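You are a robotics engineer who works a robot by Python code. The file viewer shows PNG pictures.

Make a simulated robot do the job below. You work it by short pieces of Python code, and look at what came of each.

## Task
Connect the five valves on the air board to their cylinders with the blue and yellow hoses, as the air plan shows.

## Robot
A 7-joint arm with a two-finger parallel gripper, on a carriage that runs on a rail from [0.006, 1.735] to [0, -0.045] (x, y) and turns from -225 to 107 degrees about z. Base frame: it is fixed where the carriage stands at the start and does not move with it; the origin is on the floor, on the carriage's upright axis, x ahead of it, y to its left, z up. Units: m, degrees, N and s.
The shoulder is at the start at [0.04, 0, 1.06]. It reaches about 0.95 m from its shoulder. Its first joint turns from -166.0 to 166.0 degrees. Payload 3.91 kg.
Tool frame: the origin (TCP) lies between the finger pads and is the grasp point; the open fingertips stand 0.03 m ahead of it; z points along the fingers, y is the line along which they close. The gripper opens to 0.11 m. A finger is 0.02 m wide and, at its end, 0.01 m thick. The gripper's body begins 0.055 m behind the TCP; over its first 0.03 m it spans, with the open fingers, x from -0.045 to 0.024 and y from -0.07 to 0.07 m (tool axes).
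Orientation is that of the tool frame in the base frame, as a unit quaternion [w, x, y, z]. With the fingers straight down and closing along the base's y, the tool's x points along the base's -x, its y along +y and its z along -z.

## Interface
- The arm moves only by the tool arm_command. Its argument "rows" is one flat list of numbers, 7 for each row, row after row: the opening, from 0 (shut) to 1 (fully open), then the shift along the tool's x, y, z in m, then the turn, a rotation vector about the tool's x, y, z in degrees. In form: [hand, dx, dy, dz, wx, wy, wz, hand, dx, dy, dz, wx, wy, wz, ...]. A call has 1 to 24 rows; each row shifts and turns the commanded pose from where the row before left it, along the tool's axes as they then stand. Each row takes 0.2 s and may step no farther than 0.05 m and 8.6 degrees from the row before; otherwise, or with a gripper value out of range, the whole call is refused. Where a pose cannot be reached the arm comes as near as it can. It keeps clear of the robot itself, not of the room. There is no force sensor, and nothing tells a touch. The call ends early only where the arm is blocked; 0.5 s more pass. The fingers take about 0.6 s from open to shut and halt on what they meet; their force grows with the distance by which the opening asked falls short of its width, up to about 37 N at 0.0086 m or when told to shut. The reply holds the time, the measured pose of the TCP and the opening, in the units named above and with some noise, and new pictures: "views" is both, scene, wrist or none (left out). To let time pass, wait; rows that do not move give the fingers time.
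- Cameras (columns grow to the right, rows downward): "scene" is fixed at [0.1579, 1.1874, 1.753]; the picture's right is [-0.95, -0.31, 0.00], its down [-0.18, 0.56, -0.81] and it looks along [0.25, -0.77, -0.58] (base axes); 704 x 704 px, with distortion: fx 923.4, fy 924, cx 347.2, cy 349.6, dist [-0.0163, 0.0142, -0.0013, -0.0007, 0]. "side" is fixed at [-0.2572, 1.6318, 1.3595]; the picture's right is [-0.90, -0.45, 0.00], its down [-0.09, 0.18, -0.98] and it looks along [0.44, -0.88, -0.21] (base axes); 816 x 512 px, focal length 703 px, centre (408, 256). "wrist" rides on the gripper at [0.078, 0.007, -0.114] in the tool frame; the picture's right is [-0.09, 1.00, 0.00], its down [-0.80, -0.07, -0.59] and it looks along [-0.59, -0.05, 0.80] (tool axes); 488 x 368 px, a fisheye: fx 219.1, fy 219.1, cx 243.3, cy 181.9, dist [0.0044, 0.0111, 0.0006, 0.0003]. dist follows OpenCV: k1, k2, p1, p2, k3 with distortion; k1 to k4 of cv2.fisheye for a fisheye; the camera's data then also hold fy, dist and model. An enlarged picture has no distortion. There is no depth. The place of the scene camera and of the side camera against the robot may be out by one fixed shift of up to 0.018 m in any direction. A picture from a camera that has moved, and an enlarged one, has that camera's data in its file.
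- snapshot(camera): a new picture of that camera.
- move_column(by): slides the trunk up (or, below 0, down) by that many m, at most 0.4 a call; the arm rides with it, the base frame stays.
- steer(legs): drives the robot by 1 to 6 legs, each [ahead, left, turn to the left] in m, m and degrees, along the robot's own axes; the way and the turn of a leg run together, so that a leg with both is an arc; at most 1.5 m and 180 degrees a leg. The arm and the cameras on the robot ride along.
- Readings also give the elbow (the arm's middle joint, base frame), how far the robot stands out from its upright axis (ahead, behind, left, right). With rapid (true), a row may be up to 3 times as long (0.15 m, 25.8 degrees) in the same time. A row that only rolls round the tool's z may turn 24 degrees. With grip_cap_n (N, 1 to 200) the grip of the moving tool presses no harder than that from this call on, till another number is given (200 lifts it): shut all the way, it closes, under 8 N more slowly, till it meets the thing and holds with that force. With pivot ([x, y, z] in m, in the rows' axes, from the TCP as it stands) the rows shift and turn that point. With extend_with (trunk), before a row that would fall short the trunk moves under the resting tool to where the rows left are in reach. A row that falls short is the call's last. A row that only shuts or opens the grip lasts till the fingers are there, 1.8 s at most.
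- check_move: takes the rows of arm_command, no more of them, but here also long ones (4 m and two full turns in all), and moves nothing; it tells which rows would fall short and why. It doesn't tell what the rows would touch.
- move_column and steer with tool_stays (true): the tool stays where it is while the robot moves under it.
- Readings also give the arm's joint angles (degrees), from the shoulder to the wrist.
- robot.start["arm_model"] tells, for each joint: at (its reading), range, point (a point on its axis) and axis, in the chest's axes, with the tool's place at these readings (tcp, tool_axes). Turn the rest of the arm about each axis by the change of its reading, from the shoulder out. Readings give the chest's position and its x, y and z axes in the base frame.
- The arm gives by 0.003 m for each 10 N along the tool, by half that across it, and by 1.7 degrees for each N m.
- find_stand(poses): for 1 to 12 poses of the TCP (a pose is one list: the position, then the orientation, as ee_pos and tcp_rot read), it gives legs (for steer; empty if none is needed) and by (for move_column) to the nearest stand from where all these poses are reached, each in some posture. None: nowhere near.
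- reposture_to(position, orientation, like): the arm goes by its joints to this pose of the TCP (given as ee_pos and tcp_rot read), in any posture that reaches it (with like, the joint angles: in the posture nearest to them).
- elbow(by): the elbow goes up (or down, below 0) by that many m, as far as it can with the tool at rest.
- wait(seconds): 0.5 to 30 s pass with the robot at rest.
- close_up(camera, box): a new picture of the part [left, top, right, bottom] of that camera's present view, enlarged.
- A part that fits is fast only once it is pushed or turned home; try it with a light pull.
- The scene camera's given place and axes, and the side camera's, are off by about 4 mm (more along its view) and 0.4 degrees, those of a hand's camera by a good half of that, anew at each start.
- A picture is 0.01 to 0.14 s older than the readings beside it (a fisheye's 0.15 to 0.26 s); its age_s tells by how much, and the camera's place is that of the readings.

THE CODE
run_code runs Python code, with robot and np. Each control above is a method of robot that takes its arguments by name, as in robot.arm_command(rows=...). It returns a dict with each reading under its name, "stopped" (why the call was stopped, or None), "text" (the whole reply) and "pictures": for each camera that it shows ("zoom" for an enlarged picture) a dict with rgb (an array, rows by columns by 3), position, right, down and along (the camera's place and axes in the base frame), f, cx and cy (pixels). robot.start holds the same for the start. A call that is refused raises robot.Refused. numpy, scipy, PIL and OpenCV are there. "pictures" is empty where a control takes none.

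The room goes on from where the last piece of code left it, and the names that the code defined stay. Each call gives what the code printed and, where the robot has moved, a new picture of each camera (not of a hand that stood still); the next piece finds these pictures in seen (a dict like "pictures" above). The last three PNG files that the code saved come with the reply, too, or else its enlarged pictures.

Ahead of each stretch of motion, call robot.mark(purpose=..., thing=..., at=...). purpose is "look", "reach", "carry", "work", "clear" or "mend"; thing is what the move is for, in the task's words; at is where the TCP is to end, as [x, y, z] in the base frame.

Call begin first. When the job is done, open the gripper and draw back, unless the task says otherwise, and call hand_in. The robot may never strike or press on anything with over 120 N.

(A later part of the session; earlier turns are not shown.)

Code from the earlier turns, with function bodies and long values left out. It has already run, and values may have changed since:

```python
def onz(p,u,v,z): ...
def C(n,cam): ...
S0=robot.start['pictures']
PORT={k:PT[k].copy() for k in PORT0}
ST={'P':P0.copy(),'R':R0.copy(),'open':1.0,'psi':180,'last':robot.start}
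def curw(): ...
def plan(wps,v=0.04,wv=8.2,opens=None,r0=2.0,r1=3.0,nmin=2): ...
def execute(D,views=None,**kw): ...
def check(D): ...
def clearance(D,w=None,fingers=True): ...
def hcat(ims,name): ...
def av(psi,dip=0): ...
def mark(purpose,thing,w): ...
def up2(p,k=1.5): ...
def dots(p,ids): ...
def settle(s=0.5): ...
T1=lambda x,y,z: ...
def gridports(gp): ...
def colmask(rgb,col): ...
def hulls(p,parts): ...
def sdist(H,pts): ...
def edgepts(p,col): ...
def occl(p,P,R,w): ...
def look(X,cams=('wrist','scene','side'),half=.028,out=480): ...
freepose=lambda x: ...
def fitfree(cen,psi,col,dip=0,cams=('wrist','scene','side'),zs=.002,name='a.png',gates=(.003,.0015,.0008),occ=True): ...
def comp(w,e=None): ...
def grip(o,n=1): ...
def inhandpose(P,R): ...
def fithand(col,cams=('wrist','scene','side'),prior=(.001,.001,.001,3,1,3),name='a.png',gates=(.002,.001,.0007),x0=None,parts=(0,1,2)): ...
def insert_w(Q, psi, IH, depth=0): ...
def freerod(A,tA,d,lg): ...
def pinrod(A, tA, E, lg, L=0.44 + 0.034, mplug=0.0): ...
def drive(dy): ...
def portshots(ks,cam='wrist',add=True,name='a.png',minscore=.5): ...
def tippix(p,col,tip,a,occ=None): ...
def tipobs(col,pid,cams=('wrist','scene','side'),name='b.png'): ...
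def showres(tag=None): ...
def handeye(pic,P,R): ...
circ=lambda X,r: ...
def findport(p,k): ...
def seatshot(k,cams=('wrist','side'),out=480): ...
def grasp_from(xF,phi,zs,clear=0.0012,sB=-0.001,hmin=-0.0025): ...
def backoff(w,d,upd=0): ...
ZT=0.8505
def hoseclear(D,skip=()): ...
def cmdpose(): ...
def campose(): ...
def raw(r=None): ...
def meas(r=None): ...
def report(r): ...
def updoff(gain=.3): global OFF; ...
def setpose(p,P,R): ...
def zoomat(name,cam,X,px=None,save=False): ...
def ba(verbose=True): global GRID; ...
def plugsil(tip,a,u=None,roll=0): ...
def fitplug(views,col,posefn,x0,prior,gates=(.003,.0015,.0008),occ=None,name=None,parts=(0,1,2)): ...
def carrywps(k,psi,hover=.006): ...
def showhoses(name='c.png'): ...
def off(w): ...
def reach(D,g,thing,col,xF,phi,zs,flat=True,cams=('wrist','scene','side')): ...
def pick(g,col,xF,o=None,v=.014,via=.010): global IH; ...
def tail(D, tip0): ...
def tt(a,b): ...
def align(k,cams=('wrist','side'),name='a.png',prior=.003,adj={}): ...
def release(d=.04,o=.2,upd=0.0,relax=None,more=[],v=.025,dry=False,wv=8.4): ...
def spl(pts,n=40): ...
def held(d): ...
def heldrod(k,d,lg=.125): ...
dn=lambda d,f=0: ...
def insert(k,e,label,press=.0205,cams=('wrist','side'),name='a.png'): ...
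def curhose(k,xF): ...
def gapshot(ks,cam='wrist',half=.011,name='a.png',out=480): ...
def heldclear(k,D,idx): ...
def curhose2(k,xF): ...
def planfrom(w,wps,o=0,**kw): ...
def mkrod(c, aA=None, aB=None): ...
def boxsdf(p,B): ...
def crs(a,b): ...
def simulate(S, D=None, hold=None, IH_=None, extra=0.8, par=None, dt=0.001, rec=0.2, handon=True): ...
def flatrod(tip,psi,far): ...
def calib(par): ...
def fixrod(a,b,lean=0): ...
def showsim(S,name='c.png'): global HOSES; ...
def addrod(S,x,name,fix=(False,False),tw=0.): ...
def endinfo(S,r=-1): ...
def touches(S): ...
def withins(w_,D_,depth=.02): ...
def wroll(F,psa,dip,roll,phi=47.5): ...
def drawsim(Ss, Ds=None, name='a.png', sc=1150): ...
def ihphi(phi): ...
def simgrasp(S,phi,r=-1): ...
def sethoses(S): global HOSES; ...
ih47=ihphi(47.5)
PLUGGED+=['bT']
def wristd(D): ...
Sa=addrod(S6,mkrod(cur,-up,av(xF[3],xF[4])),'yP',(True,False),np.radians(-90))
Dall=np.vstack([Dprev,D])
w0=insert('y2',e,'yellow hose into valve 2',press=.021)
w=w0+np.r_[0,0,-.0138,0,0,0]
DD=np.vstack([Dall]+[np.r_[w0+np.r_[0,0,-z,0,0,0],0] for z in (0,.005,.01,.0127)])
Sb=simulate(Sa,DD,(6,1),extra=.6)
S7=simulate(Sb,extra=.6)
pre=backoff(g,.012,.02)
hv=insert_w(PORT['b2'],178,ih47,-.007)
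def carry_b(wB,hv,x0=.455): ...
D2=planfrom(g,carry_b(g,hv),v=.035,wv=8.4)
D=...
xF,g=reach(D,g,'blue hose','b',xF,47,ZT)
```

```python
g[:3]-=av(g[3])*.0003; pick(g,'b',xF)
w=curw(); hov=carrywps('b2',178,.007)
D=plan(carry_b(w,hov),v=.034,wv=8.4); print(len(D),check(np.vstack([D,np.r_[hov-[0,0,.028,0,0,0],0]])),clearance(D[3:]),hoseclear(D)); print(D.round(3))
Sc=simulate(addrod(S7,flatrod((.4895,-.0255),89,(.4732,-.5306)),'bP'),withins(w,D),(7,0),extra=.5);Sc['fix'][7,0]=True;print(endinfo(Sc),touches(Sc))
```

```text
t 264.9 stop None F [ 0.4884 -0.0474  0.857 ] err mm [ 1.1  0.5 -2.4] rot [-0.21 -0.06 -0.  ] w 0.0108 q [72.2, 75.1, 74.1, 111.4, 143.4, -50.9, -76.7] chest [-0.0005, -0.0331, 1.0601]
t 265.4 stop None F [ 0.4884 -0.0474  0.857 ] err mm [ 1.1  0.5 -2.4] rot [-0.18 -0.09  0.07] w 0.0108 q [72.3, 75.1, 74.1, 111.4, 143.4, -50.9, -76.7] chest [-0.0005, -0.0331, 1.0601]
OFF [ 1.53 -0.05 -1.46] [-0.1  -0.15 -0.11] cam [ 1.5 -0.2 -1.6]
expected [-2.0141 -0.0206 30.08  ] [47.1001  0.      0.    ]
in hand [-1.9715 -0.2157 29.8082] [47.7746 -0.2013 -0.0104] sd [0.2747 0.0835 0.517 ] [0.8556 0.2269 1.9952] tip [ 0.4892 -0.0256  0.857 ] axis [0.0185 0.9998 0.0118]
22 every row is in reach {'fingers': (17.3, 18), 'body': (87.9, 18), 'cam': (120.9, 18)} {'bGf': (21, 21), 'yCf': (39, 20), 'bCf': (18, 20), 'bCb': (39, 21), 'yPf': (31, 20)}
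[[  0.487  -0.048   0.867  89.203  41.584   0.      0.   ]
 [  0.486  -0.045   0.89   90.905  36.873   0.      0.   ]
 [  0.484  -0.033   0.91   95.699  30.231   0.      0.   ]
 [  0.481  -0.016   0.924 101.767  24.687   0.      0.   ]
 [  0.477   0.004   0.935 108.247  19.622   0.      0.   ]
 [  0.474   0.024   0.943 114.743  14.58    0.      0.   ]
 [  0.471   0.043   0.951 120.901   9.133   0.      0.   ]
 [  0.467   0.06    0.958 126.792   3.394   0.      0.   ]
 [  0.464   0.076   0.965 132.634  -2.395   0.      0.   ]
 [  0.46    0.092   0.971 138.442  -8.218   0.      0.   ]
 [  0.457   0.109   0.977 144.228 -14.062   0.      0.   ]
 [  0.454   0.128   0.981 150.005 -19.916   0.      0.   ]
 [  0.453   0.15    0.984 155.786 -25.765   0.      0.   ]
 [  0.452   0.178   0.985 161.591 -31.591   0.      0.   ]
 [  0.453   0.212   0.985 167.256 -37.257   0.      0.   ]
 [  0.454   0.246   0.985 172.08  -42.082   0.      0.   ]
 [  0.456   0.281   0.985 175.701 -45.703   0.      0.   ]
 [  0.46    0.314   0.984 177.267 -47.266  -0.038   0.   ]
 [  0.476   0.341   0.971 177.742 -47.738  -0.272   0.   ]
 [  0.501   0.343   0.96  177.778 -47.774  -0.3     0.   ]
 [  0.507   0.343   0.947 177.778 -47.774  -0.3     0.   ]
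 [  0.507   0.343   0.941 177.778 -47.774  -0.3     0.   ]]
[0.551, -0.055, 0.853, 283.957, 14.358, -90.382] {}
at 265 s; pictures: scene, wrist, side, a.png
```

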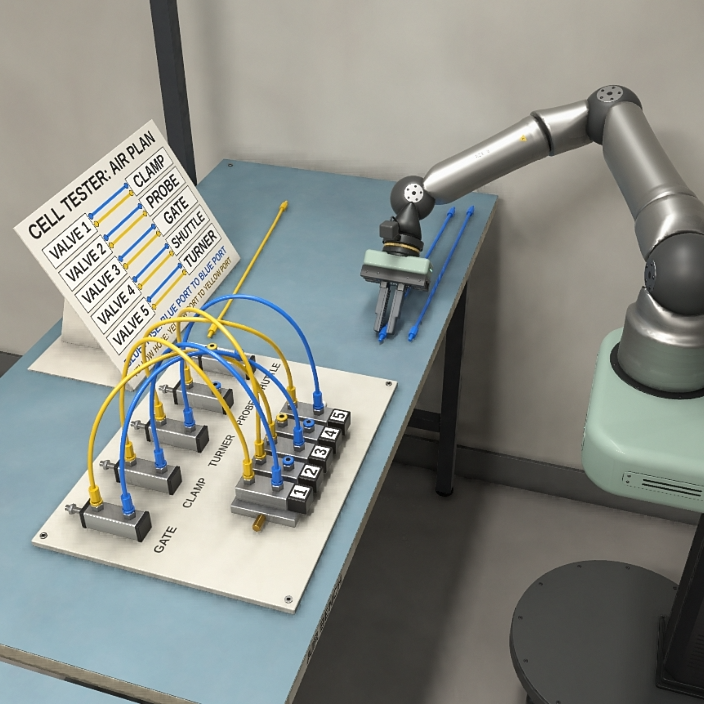

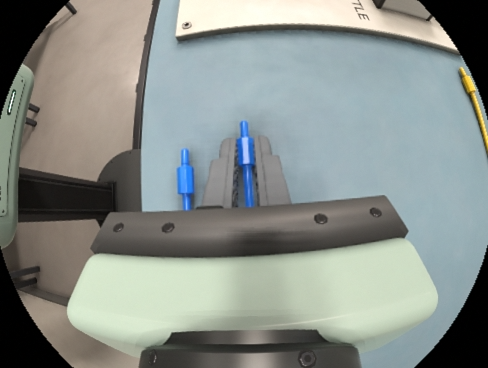

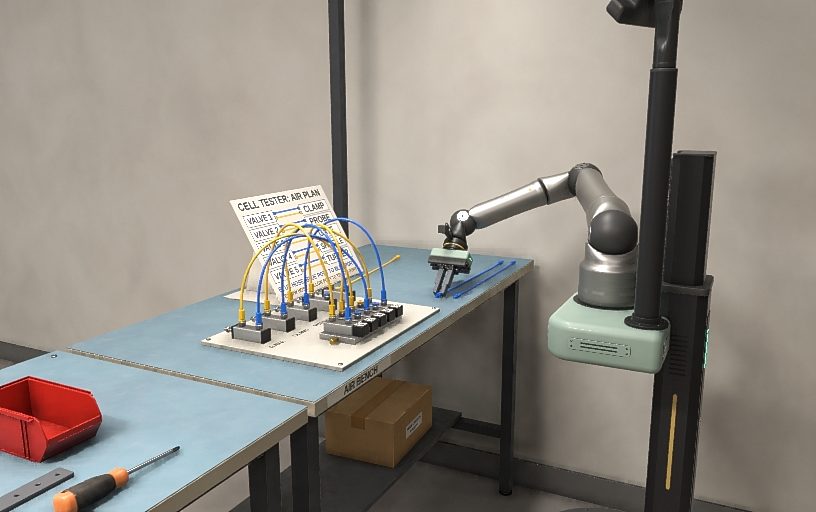

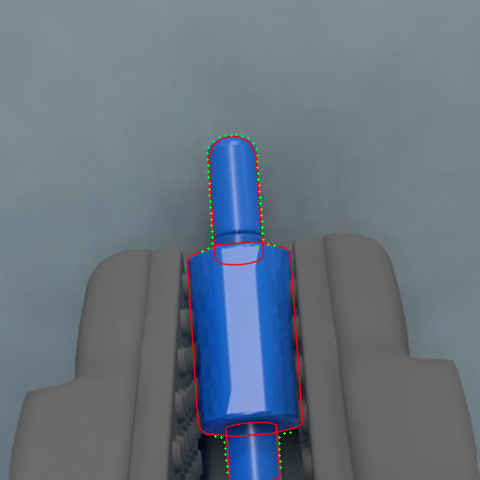

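```python
D=plan(carry_b(w,hov),v=.034,wv=8.4,r1=6.5); t=check(D); print(len(D),t); assert 'every row' in t and len(D)<=24
mark('carry','blue hose',hov);execute(D);settle();updoff()
e,rec=align('b2',cams=('wrist','side'))
```

```text
24 every row is in reach
t 270.5 stop None F [0.5096 0.3427 0.9393] err mm [ 2.5 -0.6 -1.8] rot [ 0.06 -0.12 -0.01] w 0.0108 q [-9.1, 49.1, 58.5, 110.5, 75.2, -70.7, -57.1] chest [0.0002, -0.0322, 1.0607]
t 271.1 stop None F [0.5094 0.3427 0.9394] err mm [ 2.3 -0.6 -1.7] rot [ 0.06 -0.02 -0.01] w 0.0108 q [-9.1, 49.1, 58.6, 110.5, 75.3, -70.7, -57.1] chest [0.0001, -0.0322, 1.0607]
OFF [ 1.57 -0.29 -1.56] [-0.03 -0.11 -0.09] cam [ 0.7 -1.3 -2. ]
wrist port [0.22 0.97] 0.96 tip [ 0.11 -0.47] -0.04
side port [ 0.08 -0.36] 0.64 tip [-0.24  0.63] 0.00
predicted port-tip [-0.112   0.3018 -6.9385] measured [-0.5046  0.3483 -5.4754] sd [0.2264 0.1212 0.2151] res [ 0.  -0.7  0.2  1. ]
at 271 s; pictures: scene, wrist, side, a.png
```

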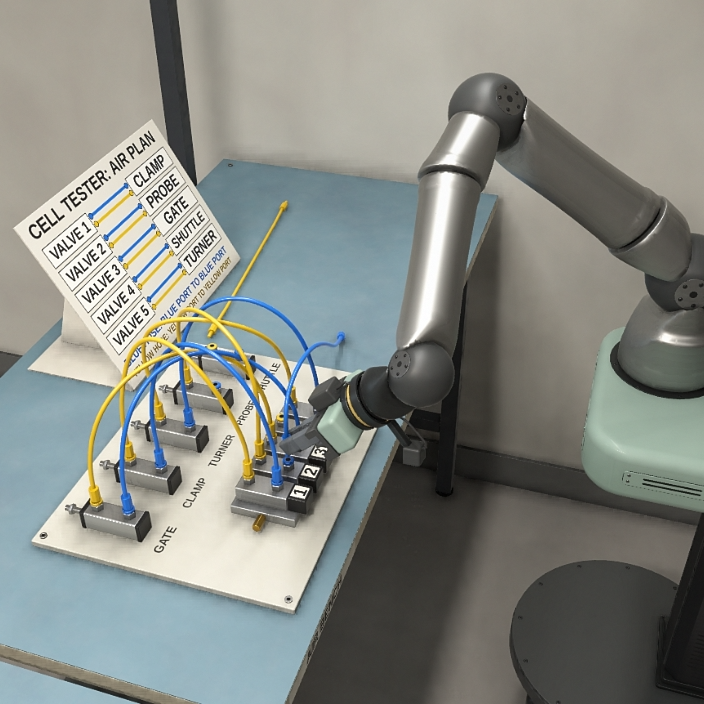

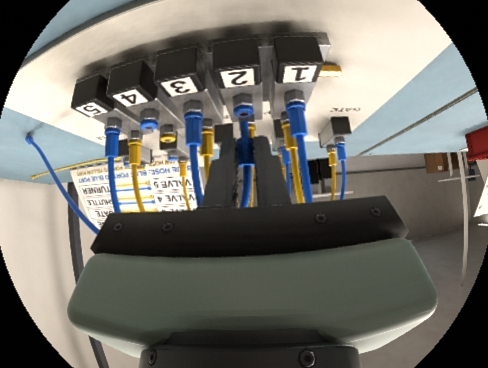

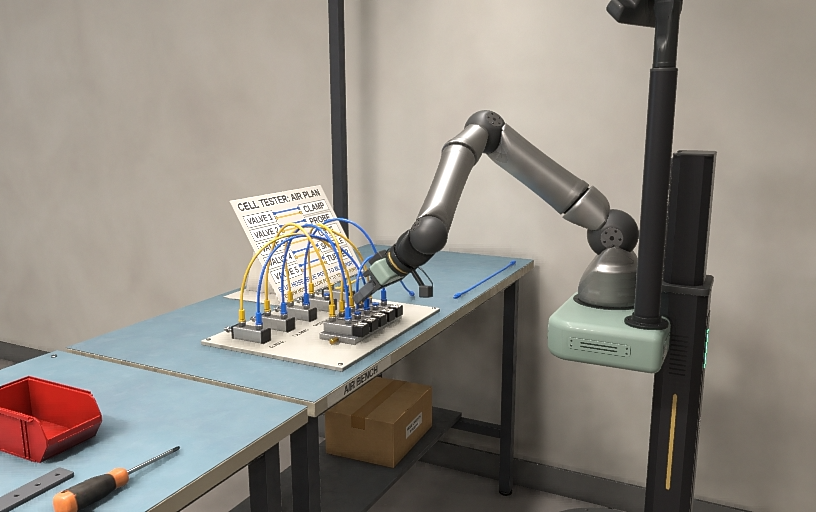

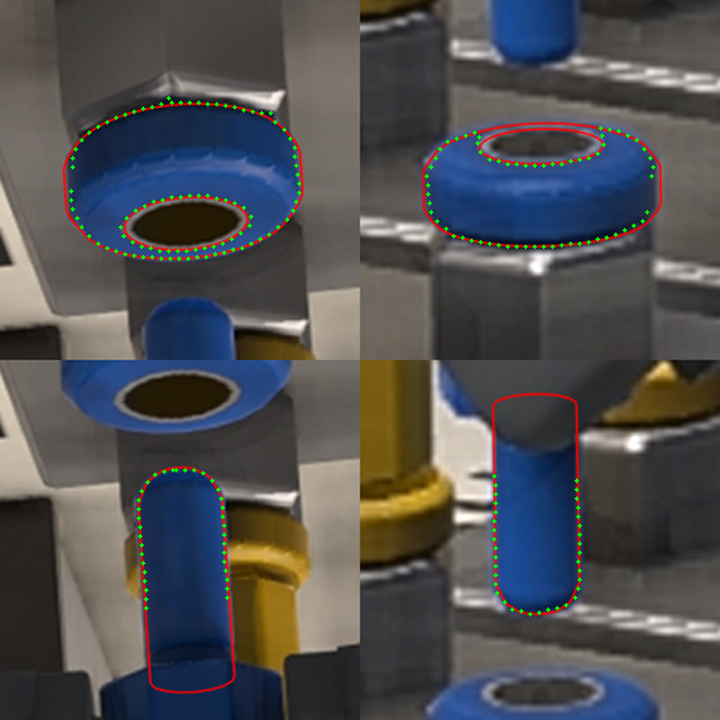

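```python
w0=insert('b2',e,'blue hose into valve 2',press=.021)
gapshot(['b2','b3'],name='c.png')
```

```text
t 272.2 stop None F [0.5083 0.3443 0.9298] err mm [1.7 0.6 1.2] rot [-0.1  -0.27 -0.21] w 0.0108 q [-10.0, 50.0, 57.5, 110.7, 73.9, -70.9, -55.6] chest [-0.0001, -0.0324, 1.0608]
t 273.7 stop None F [0.5091 0.3444 0.9191] err mm [ 2.9  0.7 -5.3] rot [-0.1   0.24 -0.21] w 0.0108 q [-10.4, 50.6, 56.7, 110.7, 73.6, -70.4, -55.1] chest [0.0004, -0.032, 1.0602]
t 274.2 stop None F [0.5093 0.3444 0.9194] err mm [ 3.   0.7 -5. ] rot [-0.09  0.34 -0.21] w 0.0108 q [-10.3, 50.6, 56.7, 110.6, 73.9, -70.4, -55.4] chest [0.0004, -0.032, 1.0606]
pull deflection mm -3.3
b2 collar bottom, collar rim, shoulder 1.3, shoulder 2.8, plug top [[227.0, 45.0], [230.0, 102.0], [236.0, 184.0], [238.0, 217.0], [267.0, 629.0]]
b3 collar bottom, collar rim, shoulder 1.3, shoulder 2.8, plug top [[232.0, 48.0], [234.0, 105.0], [238.0, 186.0], [239.0, 219.0], [257.0, 631.0]]
at 274 s; pictures: scene, wrist, side, a.png, c.png
```

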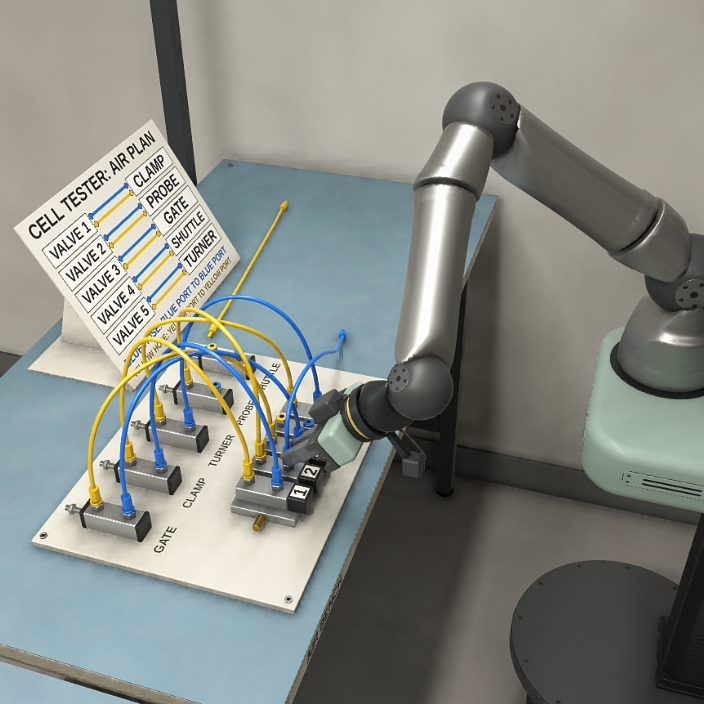

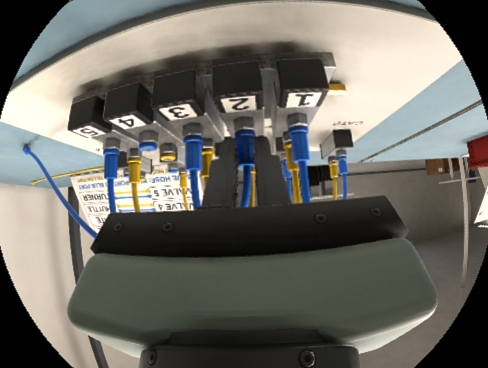

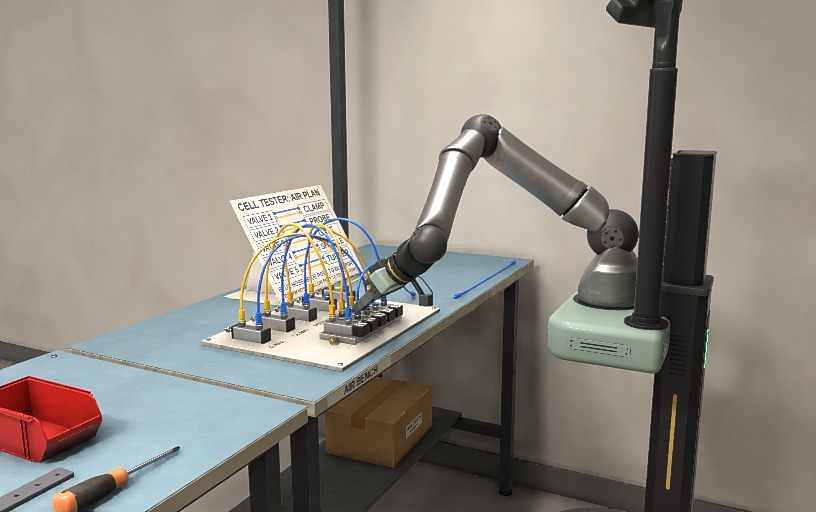

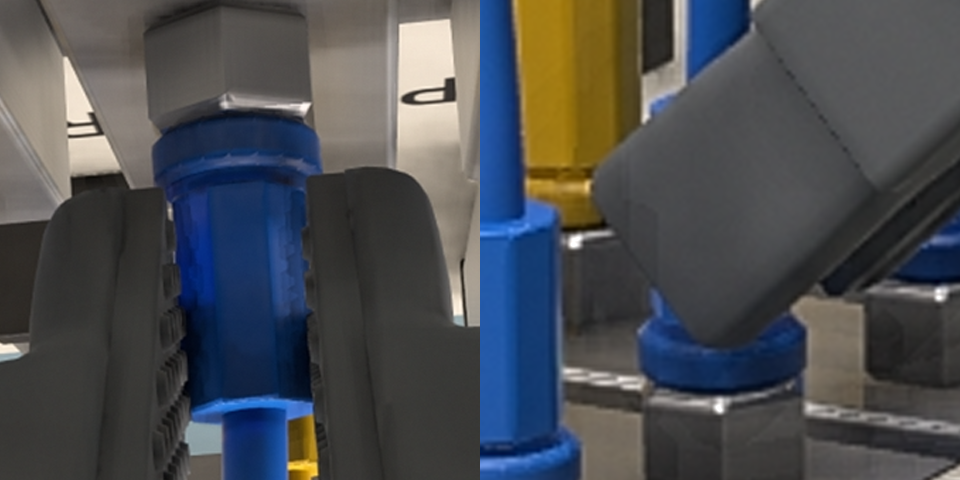

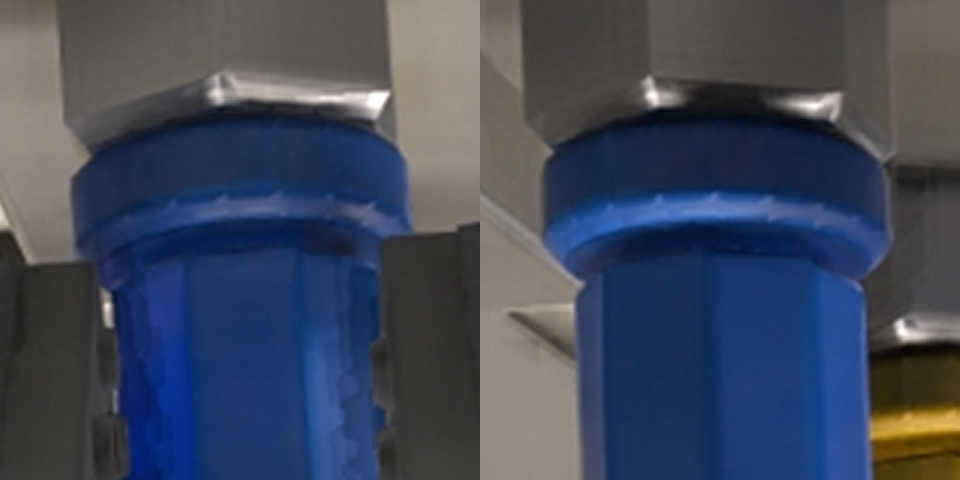

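```python
release(relax=w0+np.r_[0,0,-.0138,0,0,0],d=.045); PLUGGED.append('b2')
X=onz(C(S0['scene'],'scene'),342,335,.859);print(X)
xF=fitfree(X,288,'b',dip=15,cams=('scene','side'),zs=.002,name='b.png',occ=False,gates=(.005,.003,.0015,.0008))
Sc2=simulate(Sc,extra=.4); sethoses(Sc2); print(endinfo(Sc2))
g=grasp_from(xF,47,ZT,hmin=-.0005); pre=backoff(g,.012,.02); print(g)
hv2=insert_w(PORT['bP'],265,ih47,-.007)
def carry_bP(g2,hv2): return [g2+np.r_[0,.008,.035,0,-8,0],[.555,.005,.99,276,-15,0],[.605,.09,1.055,268,-44,0],[.665,.17,1.03,265,-47.5,0],hv2+np.r_[0,-.008,.035,0,0,0],hv2+np.r_[0,0,.012,0,0,0],hv2]
D2=planfrom(g,carry_bP(g,hv2),v=.035,wv=8.4)
wps=[[.455,.285,.975,186,-42,0],[.455,.16,.995,222,-14,0],[.505,.02,.965,268,18,0],pre+np.r_[-.005,.005,.018,0,0,0],pre]
D=plan(wps,v=.04,wv=8.4); print(len(D),check(np.vstack([D,np.r_[g,.2]])),clearance(D),hoseclear(D)); print('   with carry:',check(np.vstack([D,np.r_[g,.2],D2])))
```

```text
t 275.9 stop None F [0.4748 0.3456 0.9508] err mm [ 1.5  0.9 -1.2] rot [ 0.11 -0.28 -0.12] w 0.0218 q [-10.3, 46.4, 60.4, 114.1, 77.7, -72.8, -54.2] chest [-0.0011, -0.0319, 1.0604]
[ 0.5523 -0.0193  0.859 ]
plug centre [ 0.552  -0.0194  0.8595] psi,dip,roll [286.8686  17.0693  -5.0633] sd [0.4439 0.9691 0.5085] [0.4466 0.4696 1.5493]
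[0.551, -0.055, 0.853, 283.938, 13.921, -90.429]
hA -0.5
[  0.5525  -0.021    0.8593 286.8686  25.9307   0.    ]
20 would fall short: row 13, 14, 15, 16, 17, 18, 21 (row 13: joint 6, 7 at its end (1 is at the shoulder); short by 0.011 m and 4.0 degrees; another posture of the arm reaches the last pose; with extend_with the robot looks for a place from which the rows are in reach) {'fingers': (35.2, 19), 'body': (92.5, 19), 'cam': (155.3, 0)} {'bGf': (35, 0), 'bCf': (37, 0), 'bTf': (38, 4), 'bPf': (17, 19)}
   with carry: would fall short: row 8, 9, 10, 11, 12, 13, 14, 15, 16, 17, 18, 19, 20, 21, 22, 23, 24 (row 8: joint 6, 7 at its end (1 is at the shoulder); short by 0.011 m and 4.0 degrees; another posture of the arm reaches the last pose; with extend_with the robot looks for a place from which the rows are in reach)
at 276 s; pictures: scene, wrist, side, b.png
```

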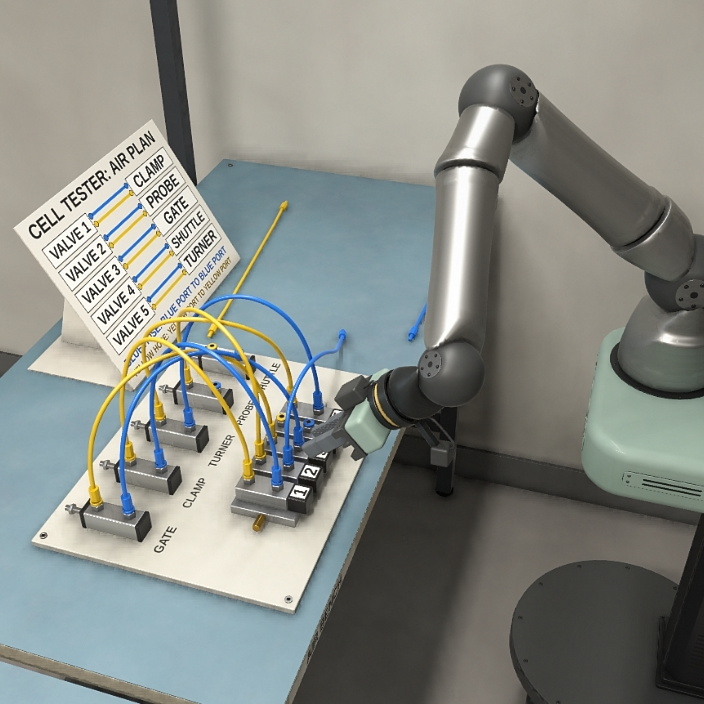

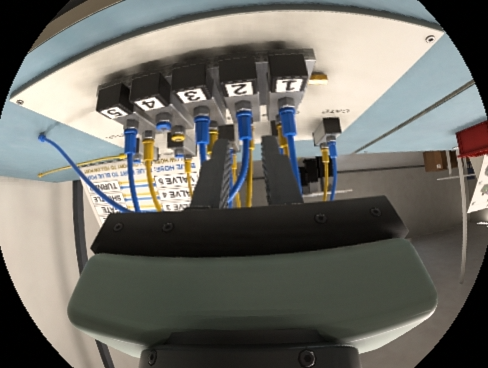

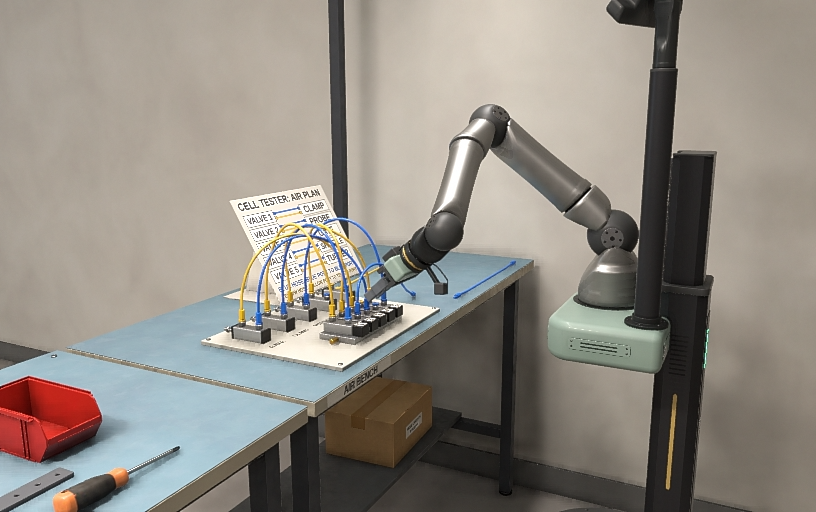

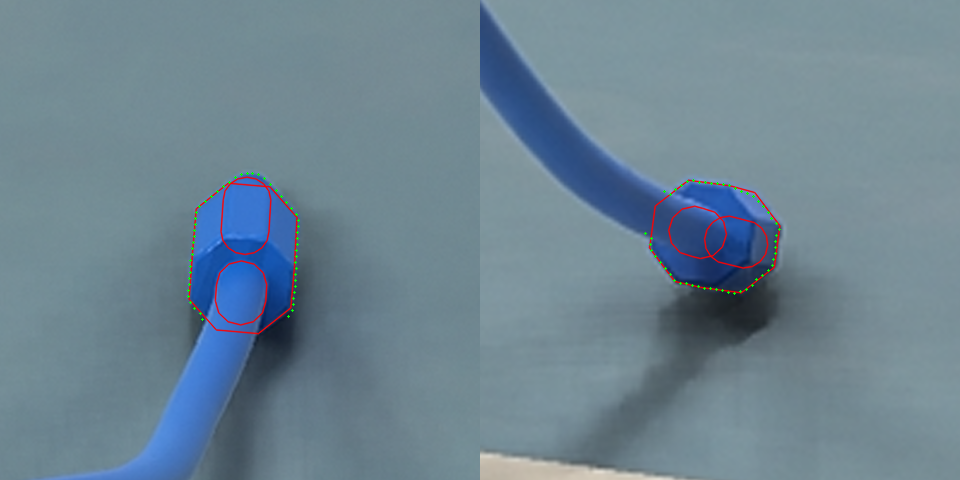

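```python
print(ST['last'].get('elbow'), [k for k in ST['last'].keys()])
for th in (-25,-32,-38,-44,-50,-56):
    wps=[[.455,.285,.975,192,-46+(th+44)*.3,0],[.46,.17,.99,228,th,0],[.505,.04,.975,268,(th+26)/2+5,0],pre+np.r_[-.005,.005,.018,0,0,0],pre]
    D=plan(wps,v=.04,wv=8.4); print(th,len(D),check(np.vstack([D,np.r_[g,.2]]))[:110],hoseclear(D[:-2])); print('   with carry:',check(np.vstack([D,np.r_[g,.2],D2]))[:150])
```

```text
[0.3153, 0.0483, 1.3075] ['stopped', 'text', 'time_s', 'ee_pos', 'tcp_rot', 'width', 'joint angles', 'elbow', "joints allow a turn about the tool's z of", 'trunk travel left (down, up)', 'robot x, y, heading', 'stands out', 'chest position', 'chest axes', 'pictures']
-25 20 would fall short: row 12, 13, 14, 15, 16, 17, 18, 19, 21 (row 12: joint 7 at its end (1 is at the shoulder); s {'bGf': (35, 0), 'bCf': (37, 0), 'bTf': (34, 4), 'bPf': (27, 5)}
   with carry: would fall short: row 8, 9, 10, 11, 12, 13, 14, 15, 16, 17, 18, 19, 20, 21, 22, 23, 24 (row 8: joint 7 at its end (1 is at the shoulder); short by 0.0
-32 20 every row is in reach {'bGf': (35, 0), 'bCf': (37, 0), 'bTf': (34, 4), 'bPf': (28, 4)}
   with carry: every row is in reach
-38 20 every row is in reach {'bGf': (35, 0), 'bCf': (38, 0), 'bTf': (35, 4), 'bPf': (28, 4)}
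   with carry: every row is in reach
-44 21 every row is in reach {'bGf': (35, 0), 'bCf': (38, 0), 'bTf': (35, 4), 'bPf': (28, 0)}
   with carry: every row is in reach
-50 22 every row is in reach {'bGf': (35, 0), 'bCf': (37, 0), 'bTf': (36, 4), 'bPf': (28, 0)}
   with carry: every row is in reach
-56 22 every row is in reach {'bGf': (35, 0), 'bCf': (38, 0), 'bTf': (36, 4), 'bPf': (28, 0)}
   with carry: every row is in reach
at 276 s; pictures: scene, wrist, side
```

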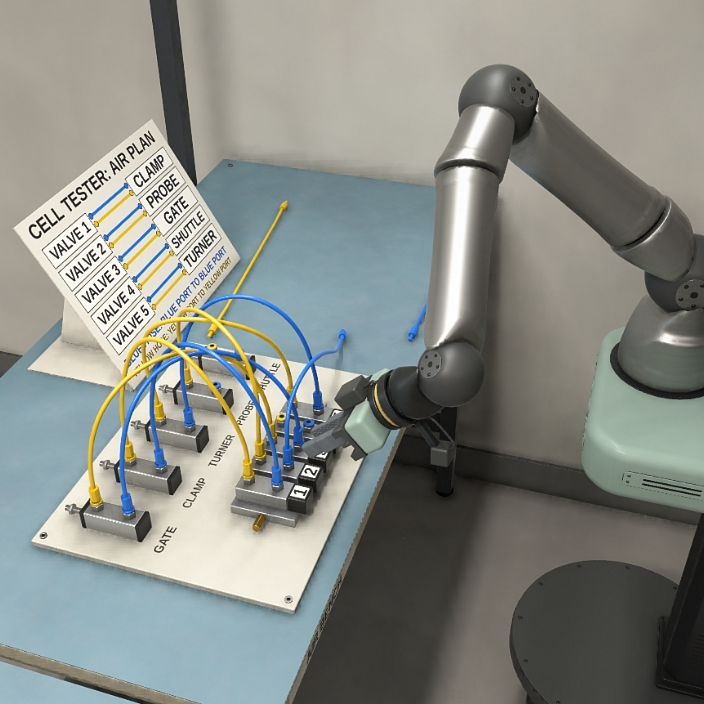

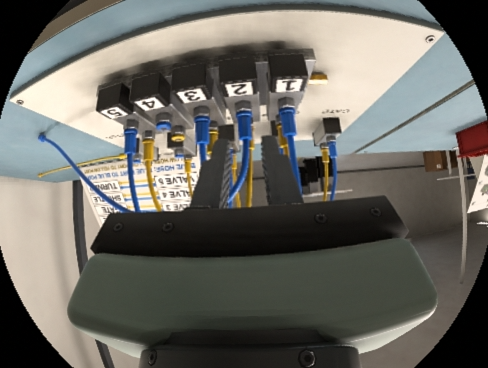

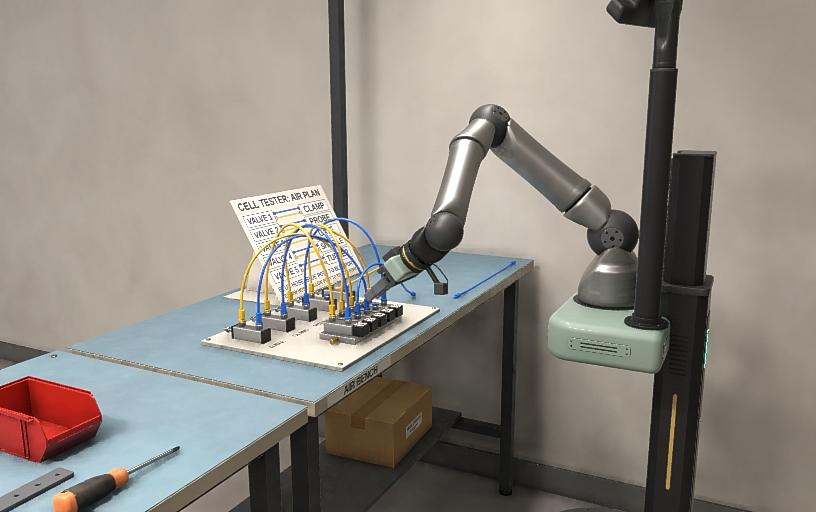

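```python
th=-44
wps=[[.453,.285,.975,192,-46,0],[.457,.17,.99,228,th,0],[.505,.04,.975,268,(th+26)/2+5,0],pre+np.r_[-.005,.005,.018,0,0,0],pre]
D=plan(wps,v=.04,wv=8.4); t=check(np.vstack([D,np.r_[g,.2]])); assert 'every row' in t
xF,_=reach(D,g,'blue hose free end','b',xF,47,ZT,flat=False); g=grasp_from(xF,47,ZT,hmin=-.0005); print(g)
```

```text
t 280.6 stop None F [ 0.5528 -0.0156  0.8889] err mm [ 1.8  0.4 -1.1] rot [ 0.12 -0.22 -0.13] w 0.0218 q [1.0, 34.7, 18.6, 107.8, -50.5, 50.2, -55.3] chest [-0.0011, -0.0319, 1.0609]
t 281.1 stop None F [ 0.5525 -0.0154  0.8888] err mm [ 1.5  0.5 -1.3] rot [ 0.09 -0.06 -0.17] w 0.0218 q [1.0, 34.7, 18.6, 107.8, -50.4, 50.1, -55.3] chest [-0.0011, -0.0319, 1.0609]
OFF [ 1.63 -0.16 -1.53] [ 0.   -0.1  -0.11] cam [ 2.1 -0.4 -1.8]
plug centre [ 0.5529 -0.0213  0.8585] psi,dip,roll [286.4226  16.5572  -4.8922] sd [0.197  0.2835 0.2763] [0.2493 0.4455 1.343 ]
hA -2.5
hA -0.5
[  0.5534  -0.023    0.8584 286.4226  26.4428   0.    ]
at 281 s; pictures: scene, wrist, side, b.png
```

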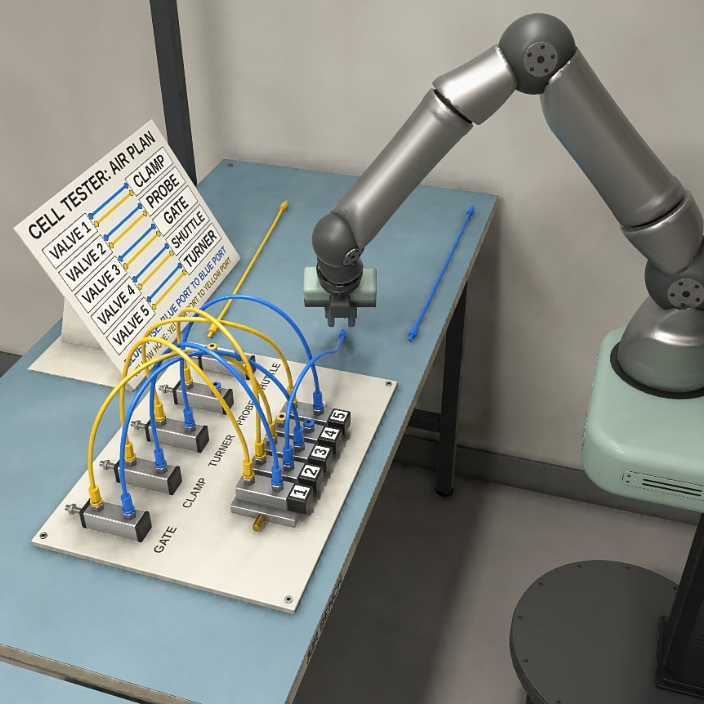

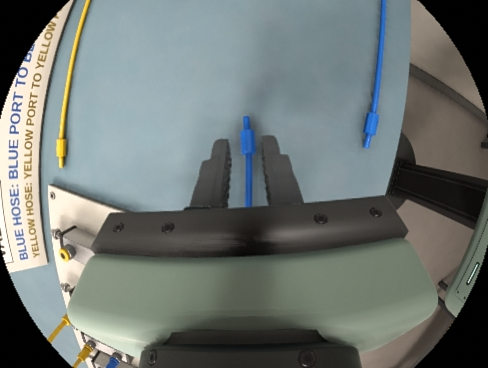

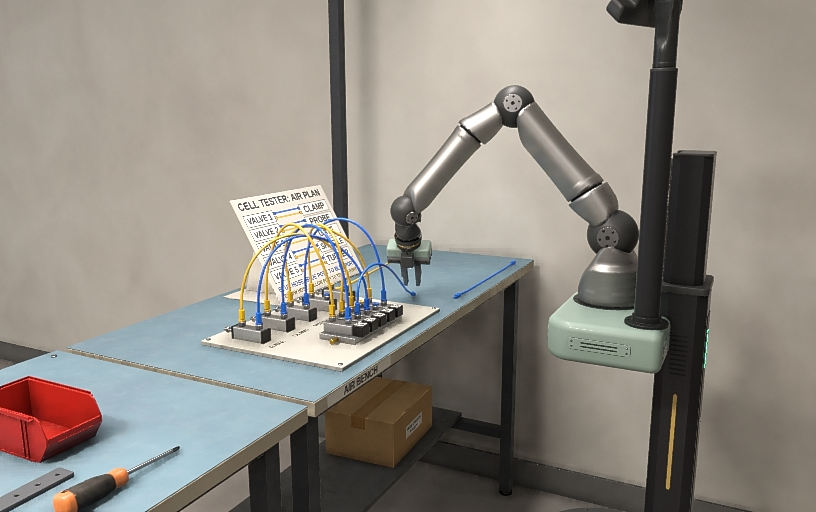

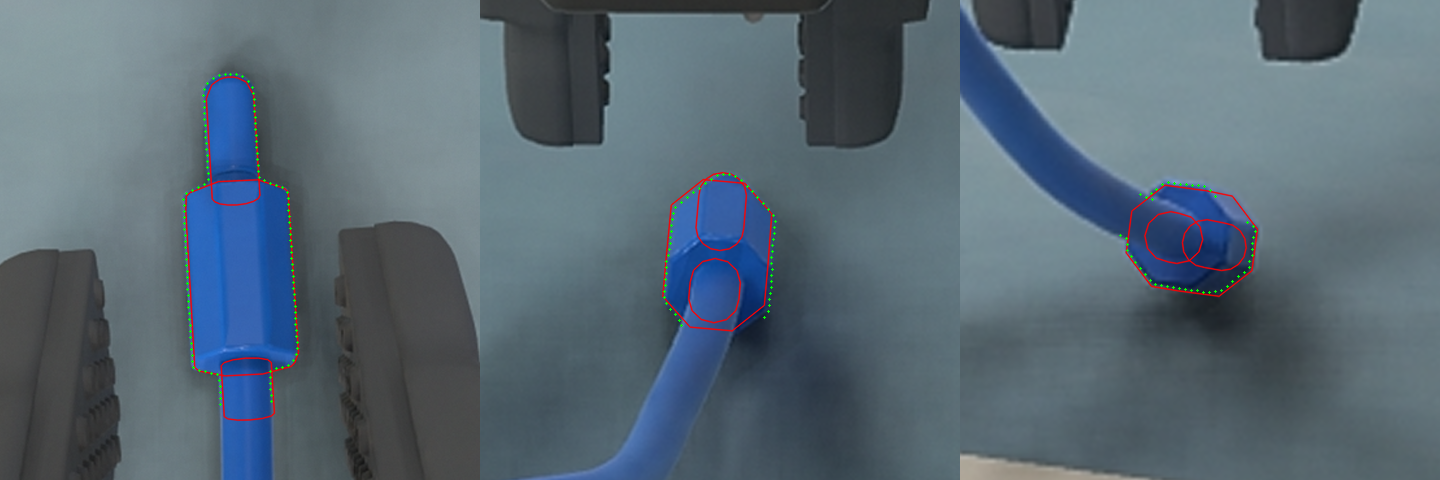

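```python
g[2]+=.0005; g[:3]-=av(g[3])*.0005; pick(g,'b',xF)
w=curw(); hov=carrywps('bP',265,.007); sethoses(S7)
D=plan(carry_bP(w,hov),v=.033,wv=8.3,r1=4); print(len(D),check(np.vstack([D,np.r_[hov-[0,0,.028,0,0,0],0]])),clearance(D[3:]),hoseclear(D)); print(D.round(3))
Sd=simulate(Sc2,withins(w,D),(7,1),extra=.5);print(touches(Sd))
DD=withins(w,D);js=[7,12,len(DD)-1]
drawsim([(Sd['traj'][j-1],Sd['names']) for j in js],[DD[j] for j in js],name='c.png')
```

```text
t 282.9 stop None F [ 0.553  -0.0221  0.8587] err mm [ 1.4  0.3 -1.7] rot [-0.13 -0.21 -0.17] w 0.0107 q [-0.3, 37.8, 16.3, 108.2, -53.6, 47.7, -51.4] chest [-0.0011, -0.0319, 1.0609]
t 283.4 stop None F [ 0.553  -0.0221  0.8588] err mm [ 1.4  0.3 -1.6] rot [-0.13 -0.21 -0.17] w 0.0107 q [-0.3, 37.8, 16.3, 108.2, -53.6, 47.7, -51.4] chest [-0.0011, -0.0319, 1.0609]
OFF [ 1.43 -0.23 -1.46] [-0.03 -0.12 -0.13] cam [-0.5 -1.7 -0.5]
expected [-1.2933 -0.1857 29.8075] [46.9422  0.      0.    ]
in hand [-1.3607 -0.2918 29.6725] [47.4026 -0.2073 -0.0323] sd [0.2724 0.0863 0.5068] [0.8452 0.2371 1.9956] tip [ 0.5595 -0.0433  0.852 ] axis [ 0.2735 -0.921  -0.2773]
19 every row is in reach {'fingers': (23.9, 15), 'body': (70.9, 15), 'cam': (85.5, 15)} {'yPf': (24, 15)}
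[[  0.552  -0.021   0.868 286.423  24.815  -0.      0.   ]
 [  0.552  -0.015   0.891 286.423  19.545  -0.      0.   ]
 [  0.552  -0.01    0.919 285.539  11.449  -0.      0.   ]
 [  0.552  -0.006   0.942 283.099   3.652  -0.      0.   ]
 [  0.553  -0.003   0.962 280.067  -3.94   -0.      0.   ]
 [  0.554   0.002   0.981 277.111 -11.562  -0.      0.   ]
 [  0.557   0.011   1.001 274.786 -19.396   0.      0.   ]
 [  0.566   0.027   1.02  272.772 -27.321   0.      0.   ]
 [  0.579   0.049   1.038 270.777 -35.25    0.      0.   ]
 [  0.596   0.077   1.053 268.793 -42.185   0.      0.   ]
 [  0.615   0.104   1.054 267.279 -45.      0.      0.   ]
 [  0.637   0.129   1.049 266.175 -46.364   0.      0.   ]
 [  0.656   0.153   1.039 265.33  -47.257   0.      0.   ]
 [  0.667   0.178   1.022 264.928 -47.49   -0.031   0.   ]
 [  0.67    0.194   0.994 264.81  -47.432  -0.212   0.   ]
 [  0.671   0.206   0.968 264.775 -47.402  -0.306   0.   ]
 [  0.671   0.213   0.95  264.775 -47.402  -0.306   0.   ]
 [  0.671   0.214   0.937 264.775 -47.402  -0.306   0.   ]
 [  0.671   0.214   0.933 264.775 -47.402  -0.306   0.   ]]
{}
at 283 s; pictures: scene, wrist, side, a.png, c.png
```

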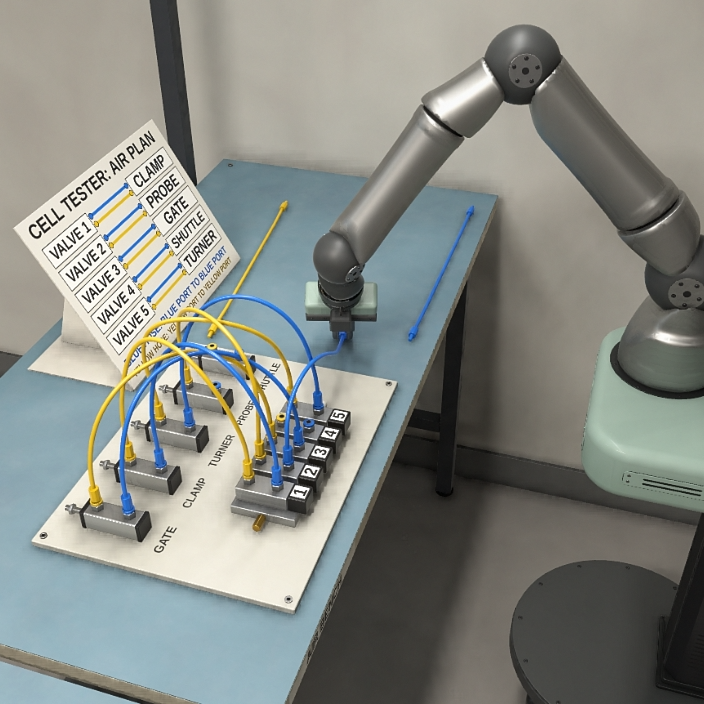

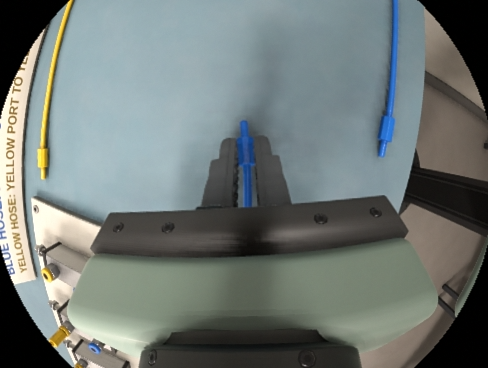

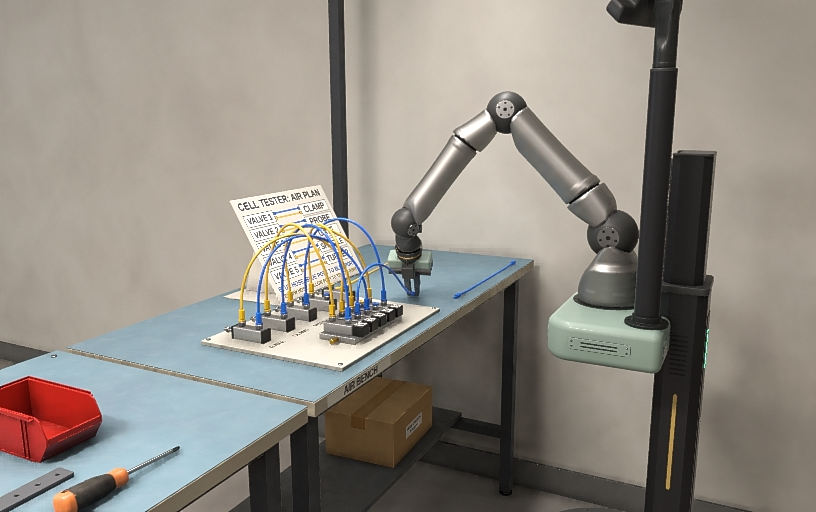

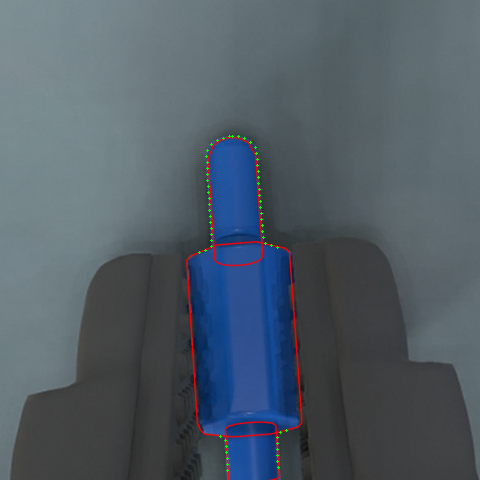

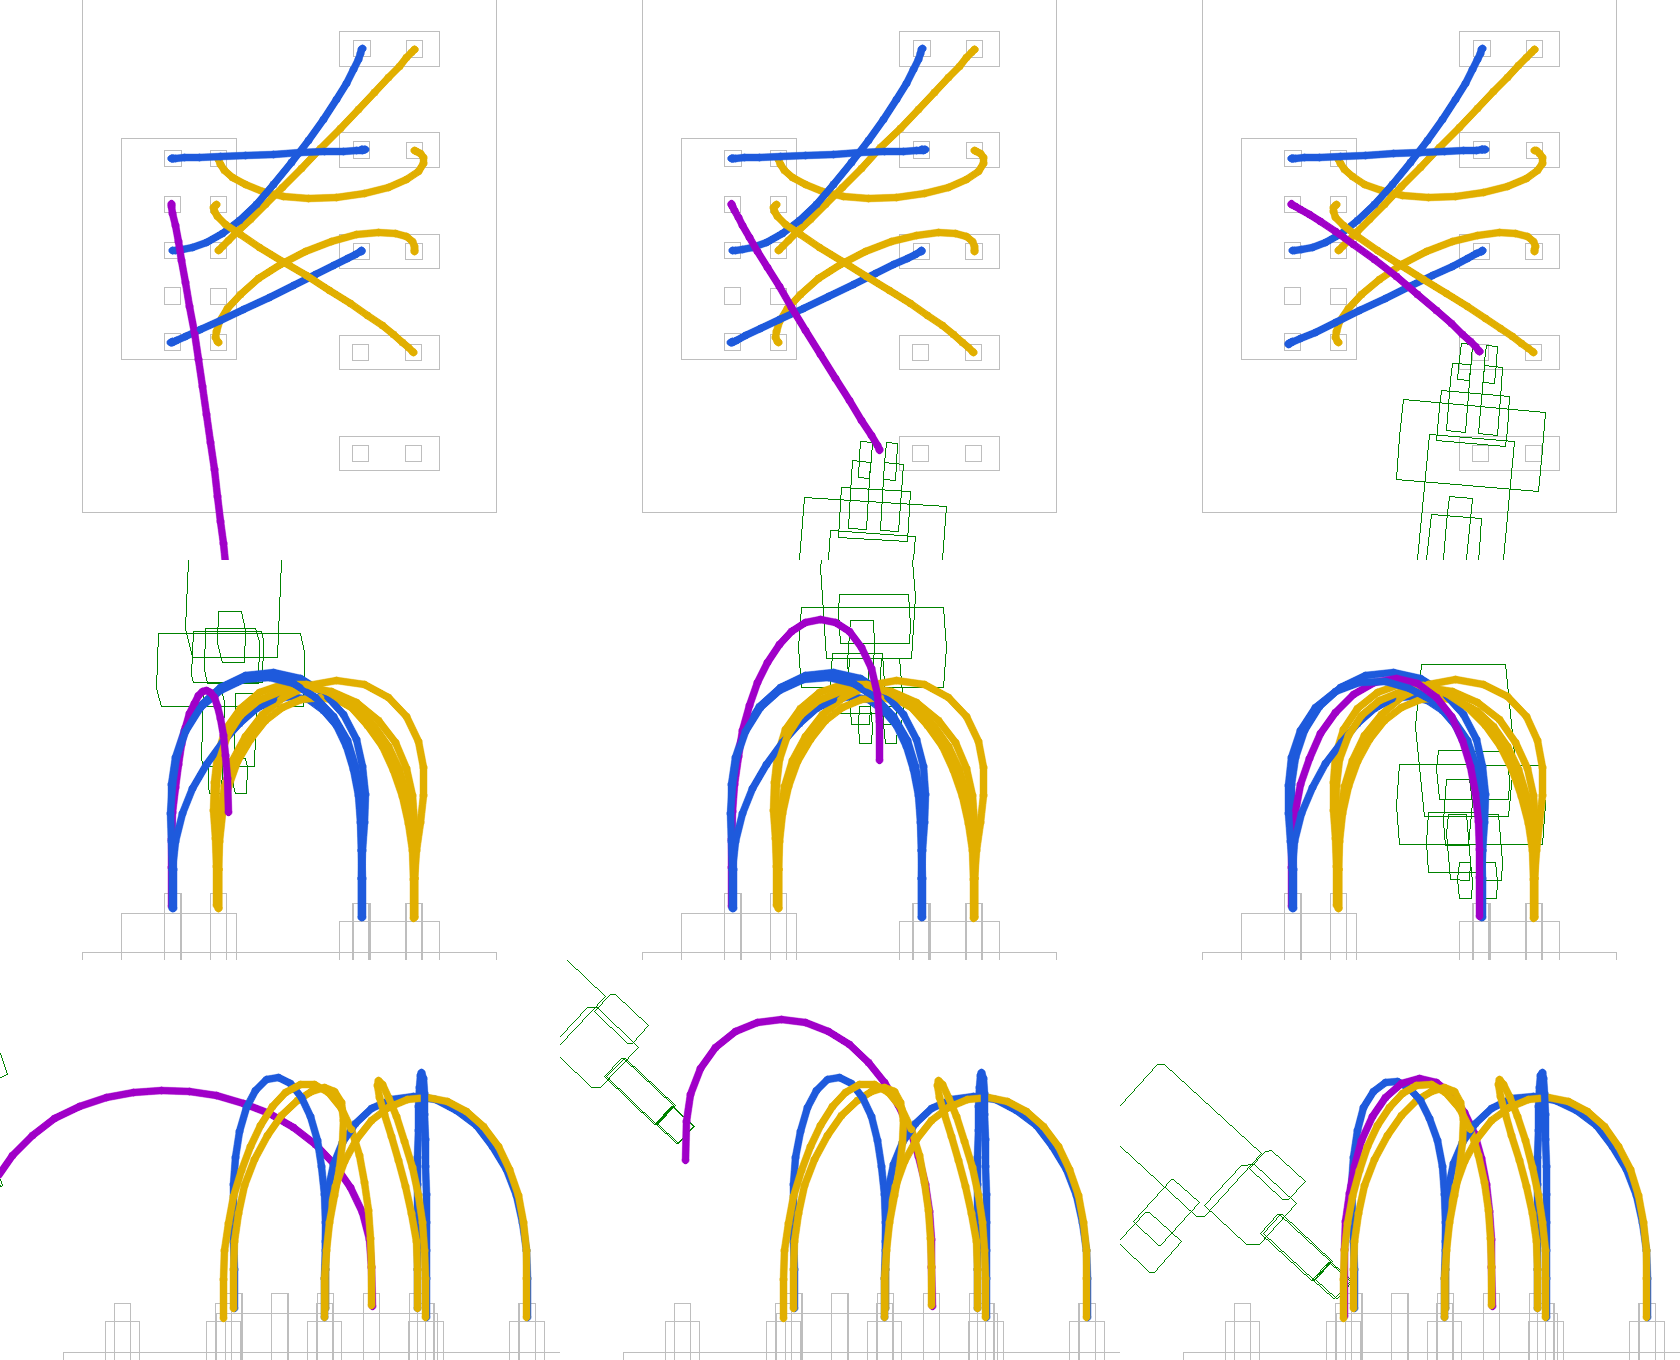

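```python
mark('carry','blue hose free end',hov);execute(D);settle();updoff()
e,rec=align('bP',cams=('wrist','side','scene'))
```

```text
t 287.5 stop None F [0.6727 0.2137 0.9313] err mm [ 1.2  0.  -2. ] rot [-0.21 -0.34  0.07] w 0.0107 q [18.9, 58.5, 45.7, 77.7, 12.5, 43.8, -88.0] chest [-0.001, -0.0319, 1.0609]
t 288.0 stop None F [0.6726 0.2137 0.9316] err mm [ 1.1  0.  -1.7] rot [-0.21 -0.34  0.07] w 0.0107 q [18.9, 58.4, 45.7, 77.7, 12.5, 43.8, -88.0] chest [-0.0011, -0.0319, 1.0609]
OFF [ 1.4  -0.27 -1.6 ] [-0.08 -0.18 -0.06] cam [ 1.7 -1.1 -2.4]
wrist port [0.8  0.39] 0.46 tip [ 0.03 -0.36] -0.09
side port [ 0.02 -0.36] 0.56 tip [-0.19 -0.47] 0.03
scene port [-0.1  0. ] 0.65 tip [-0.13  1.11] -0.13
predicted port-tip [-0.131   0.1065 -6.8385] measured [-0.7732  0.8855 -6.4209] sd [0.0982 0.2417 0.2066] res [ 0.2 -0.5  0.5  0.7 -0.3 -0.2]
at 288 s; pictures: scene, wrist, side, a.png
```

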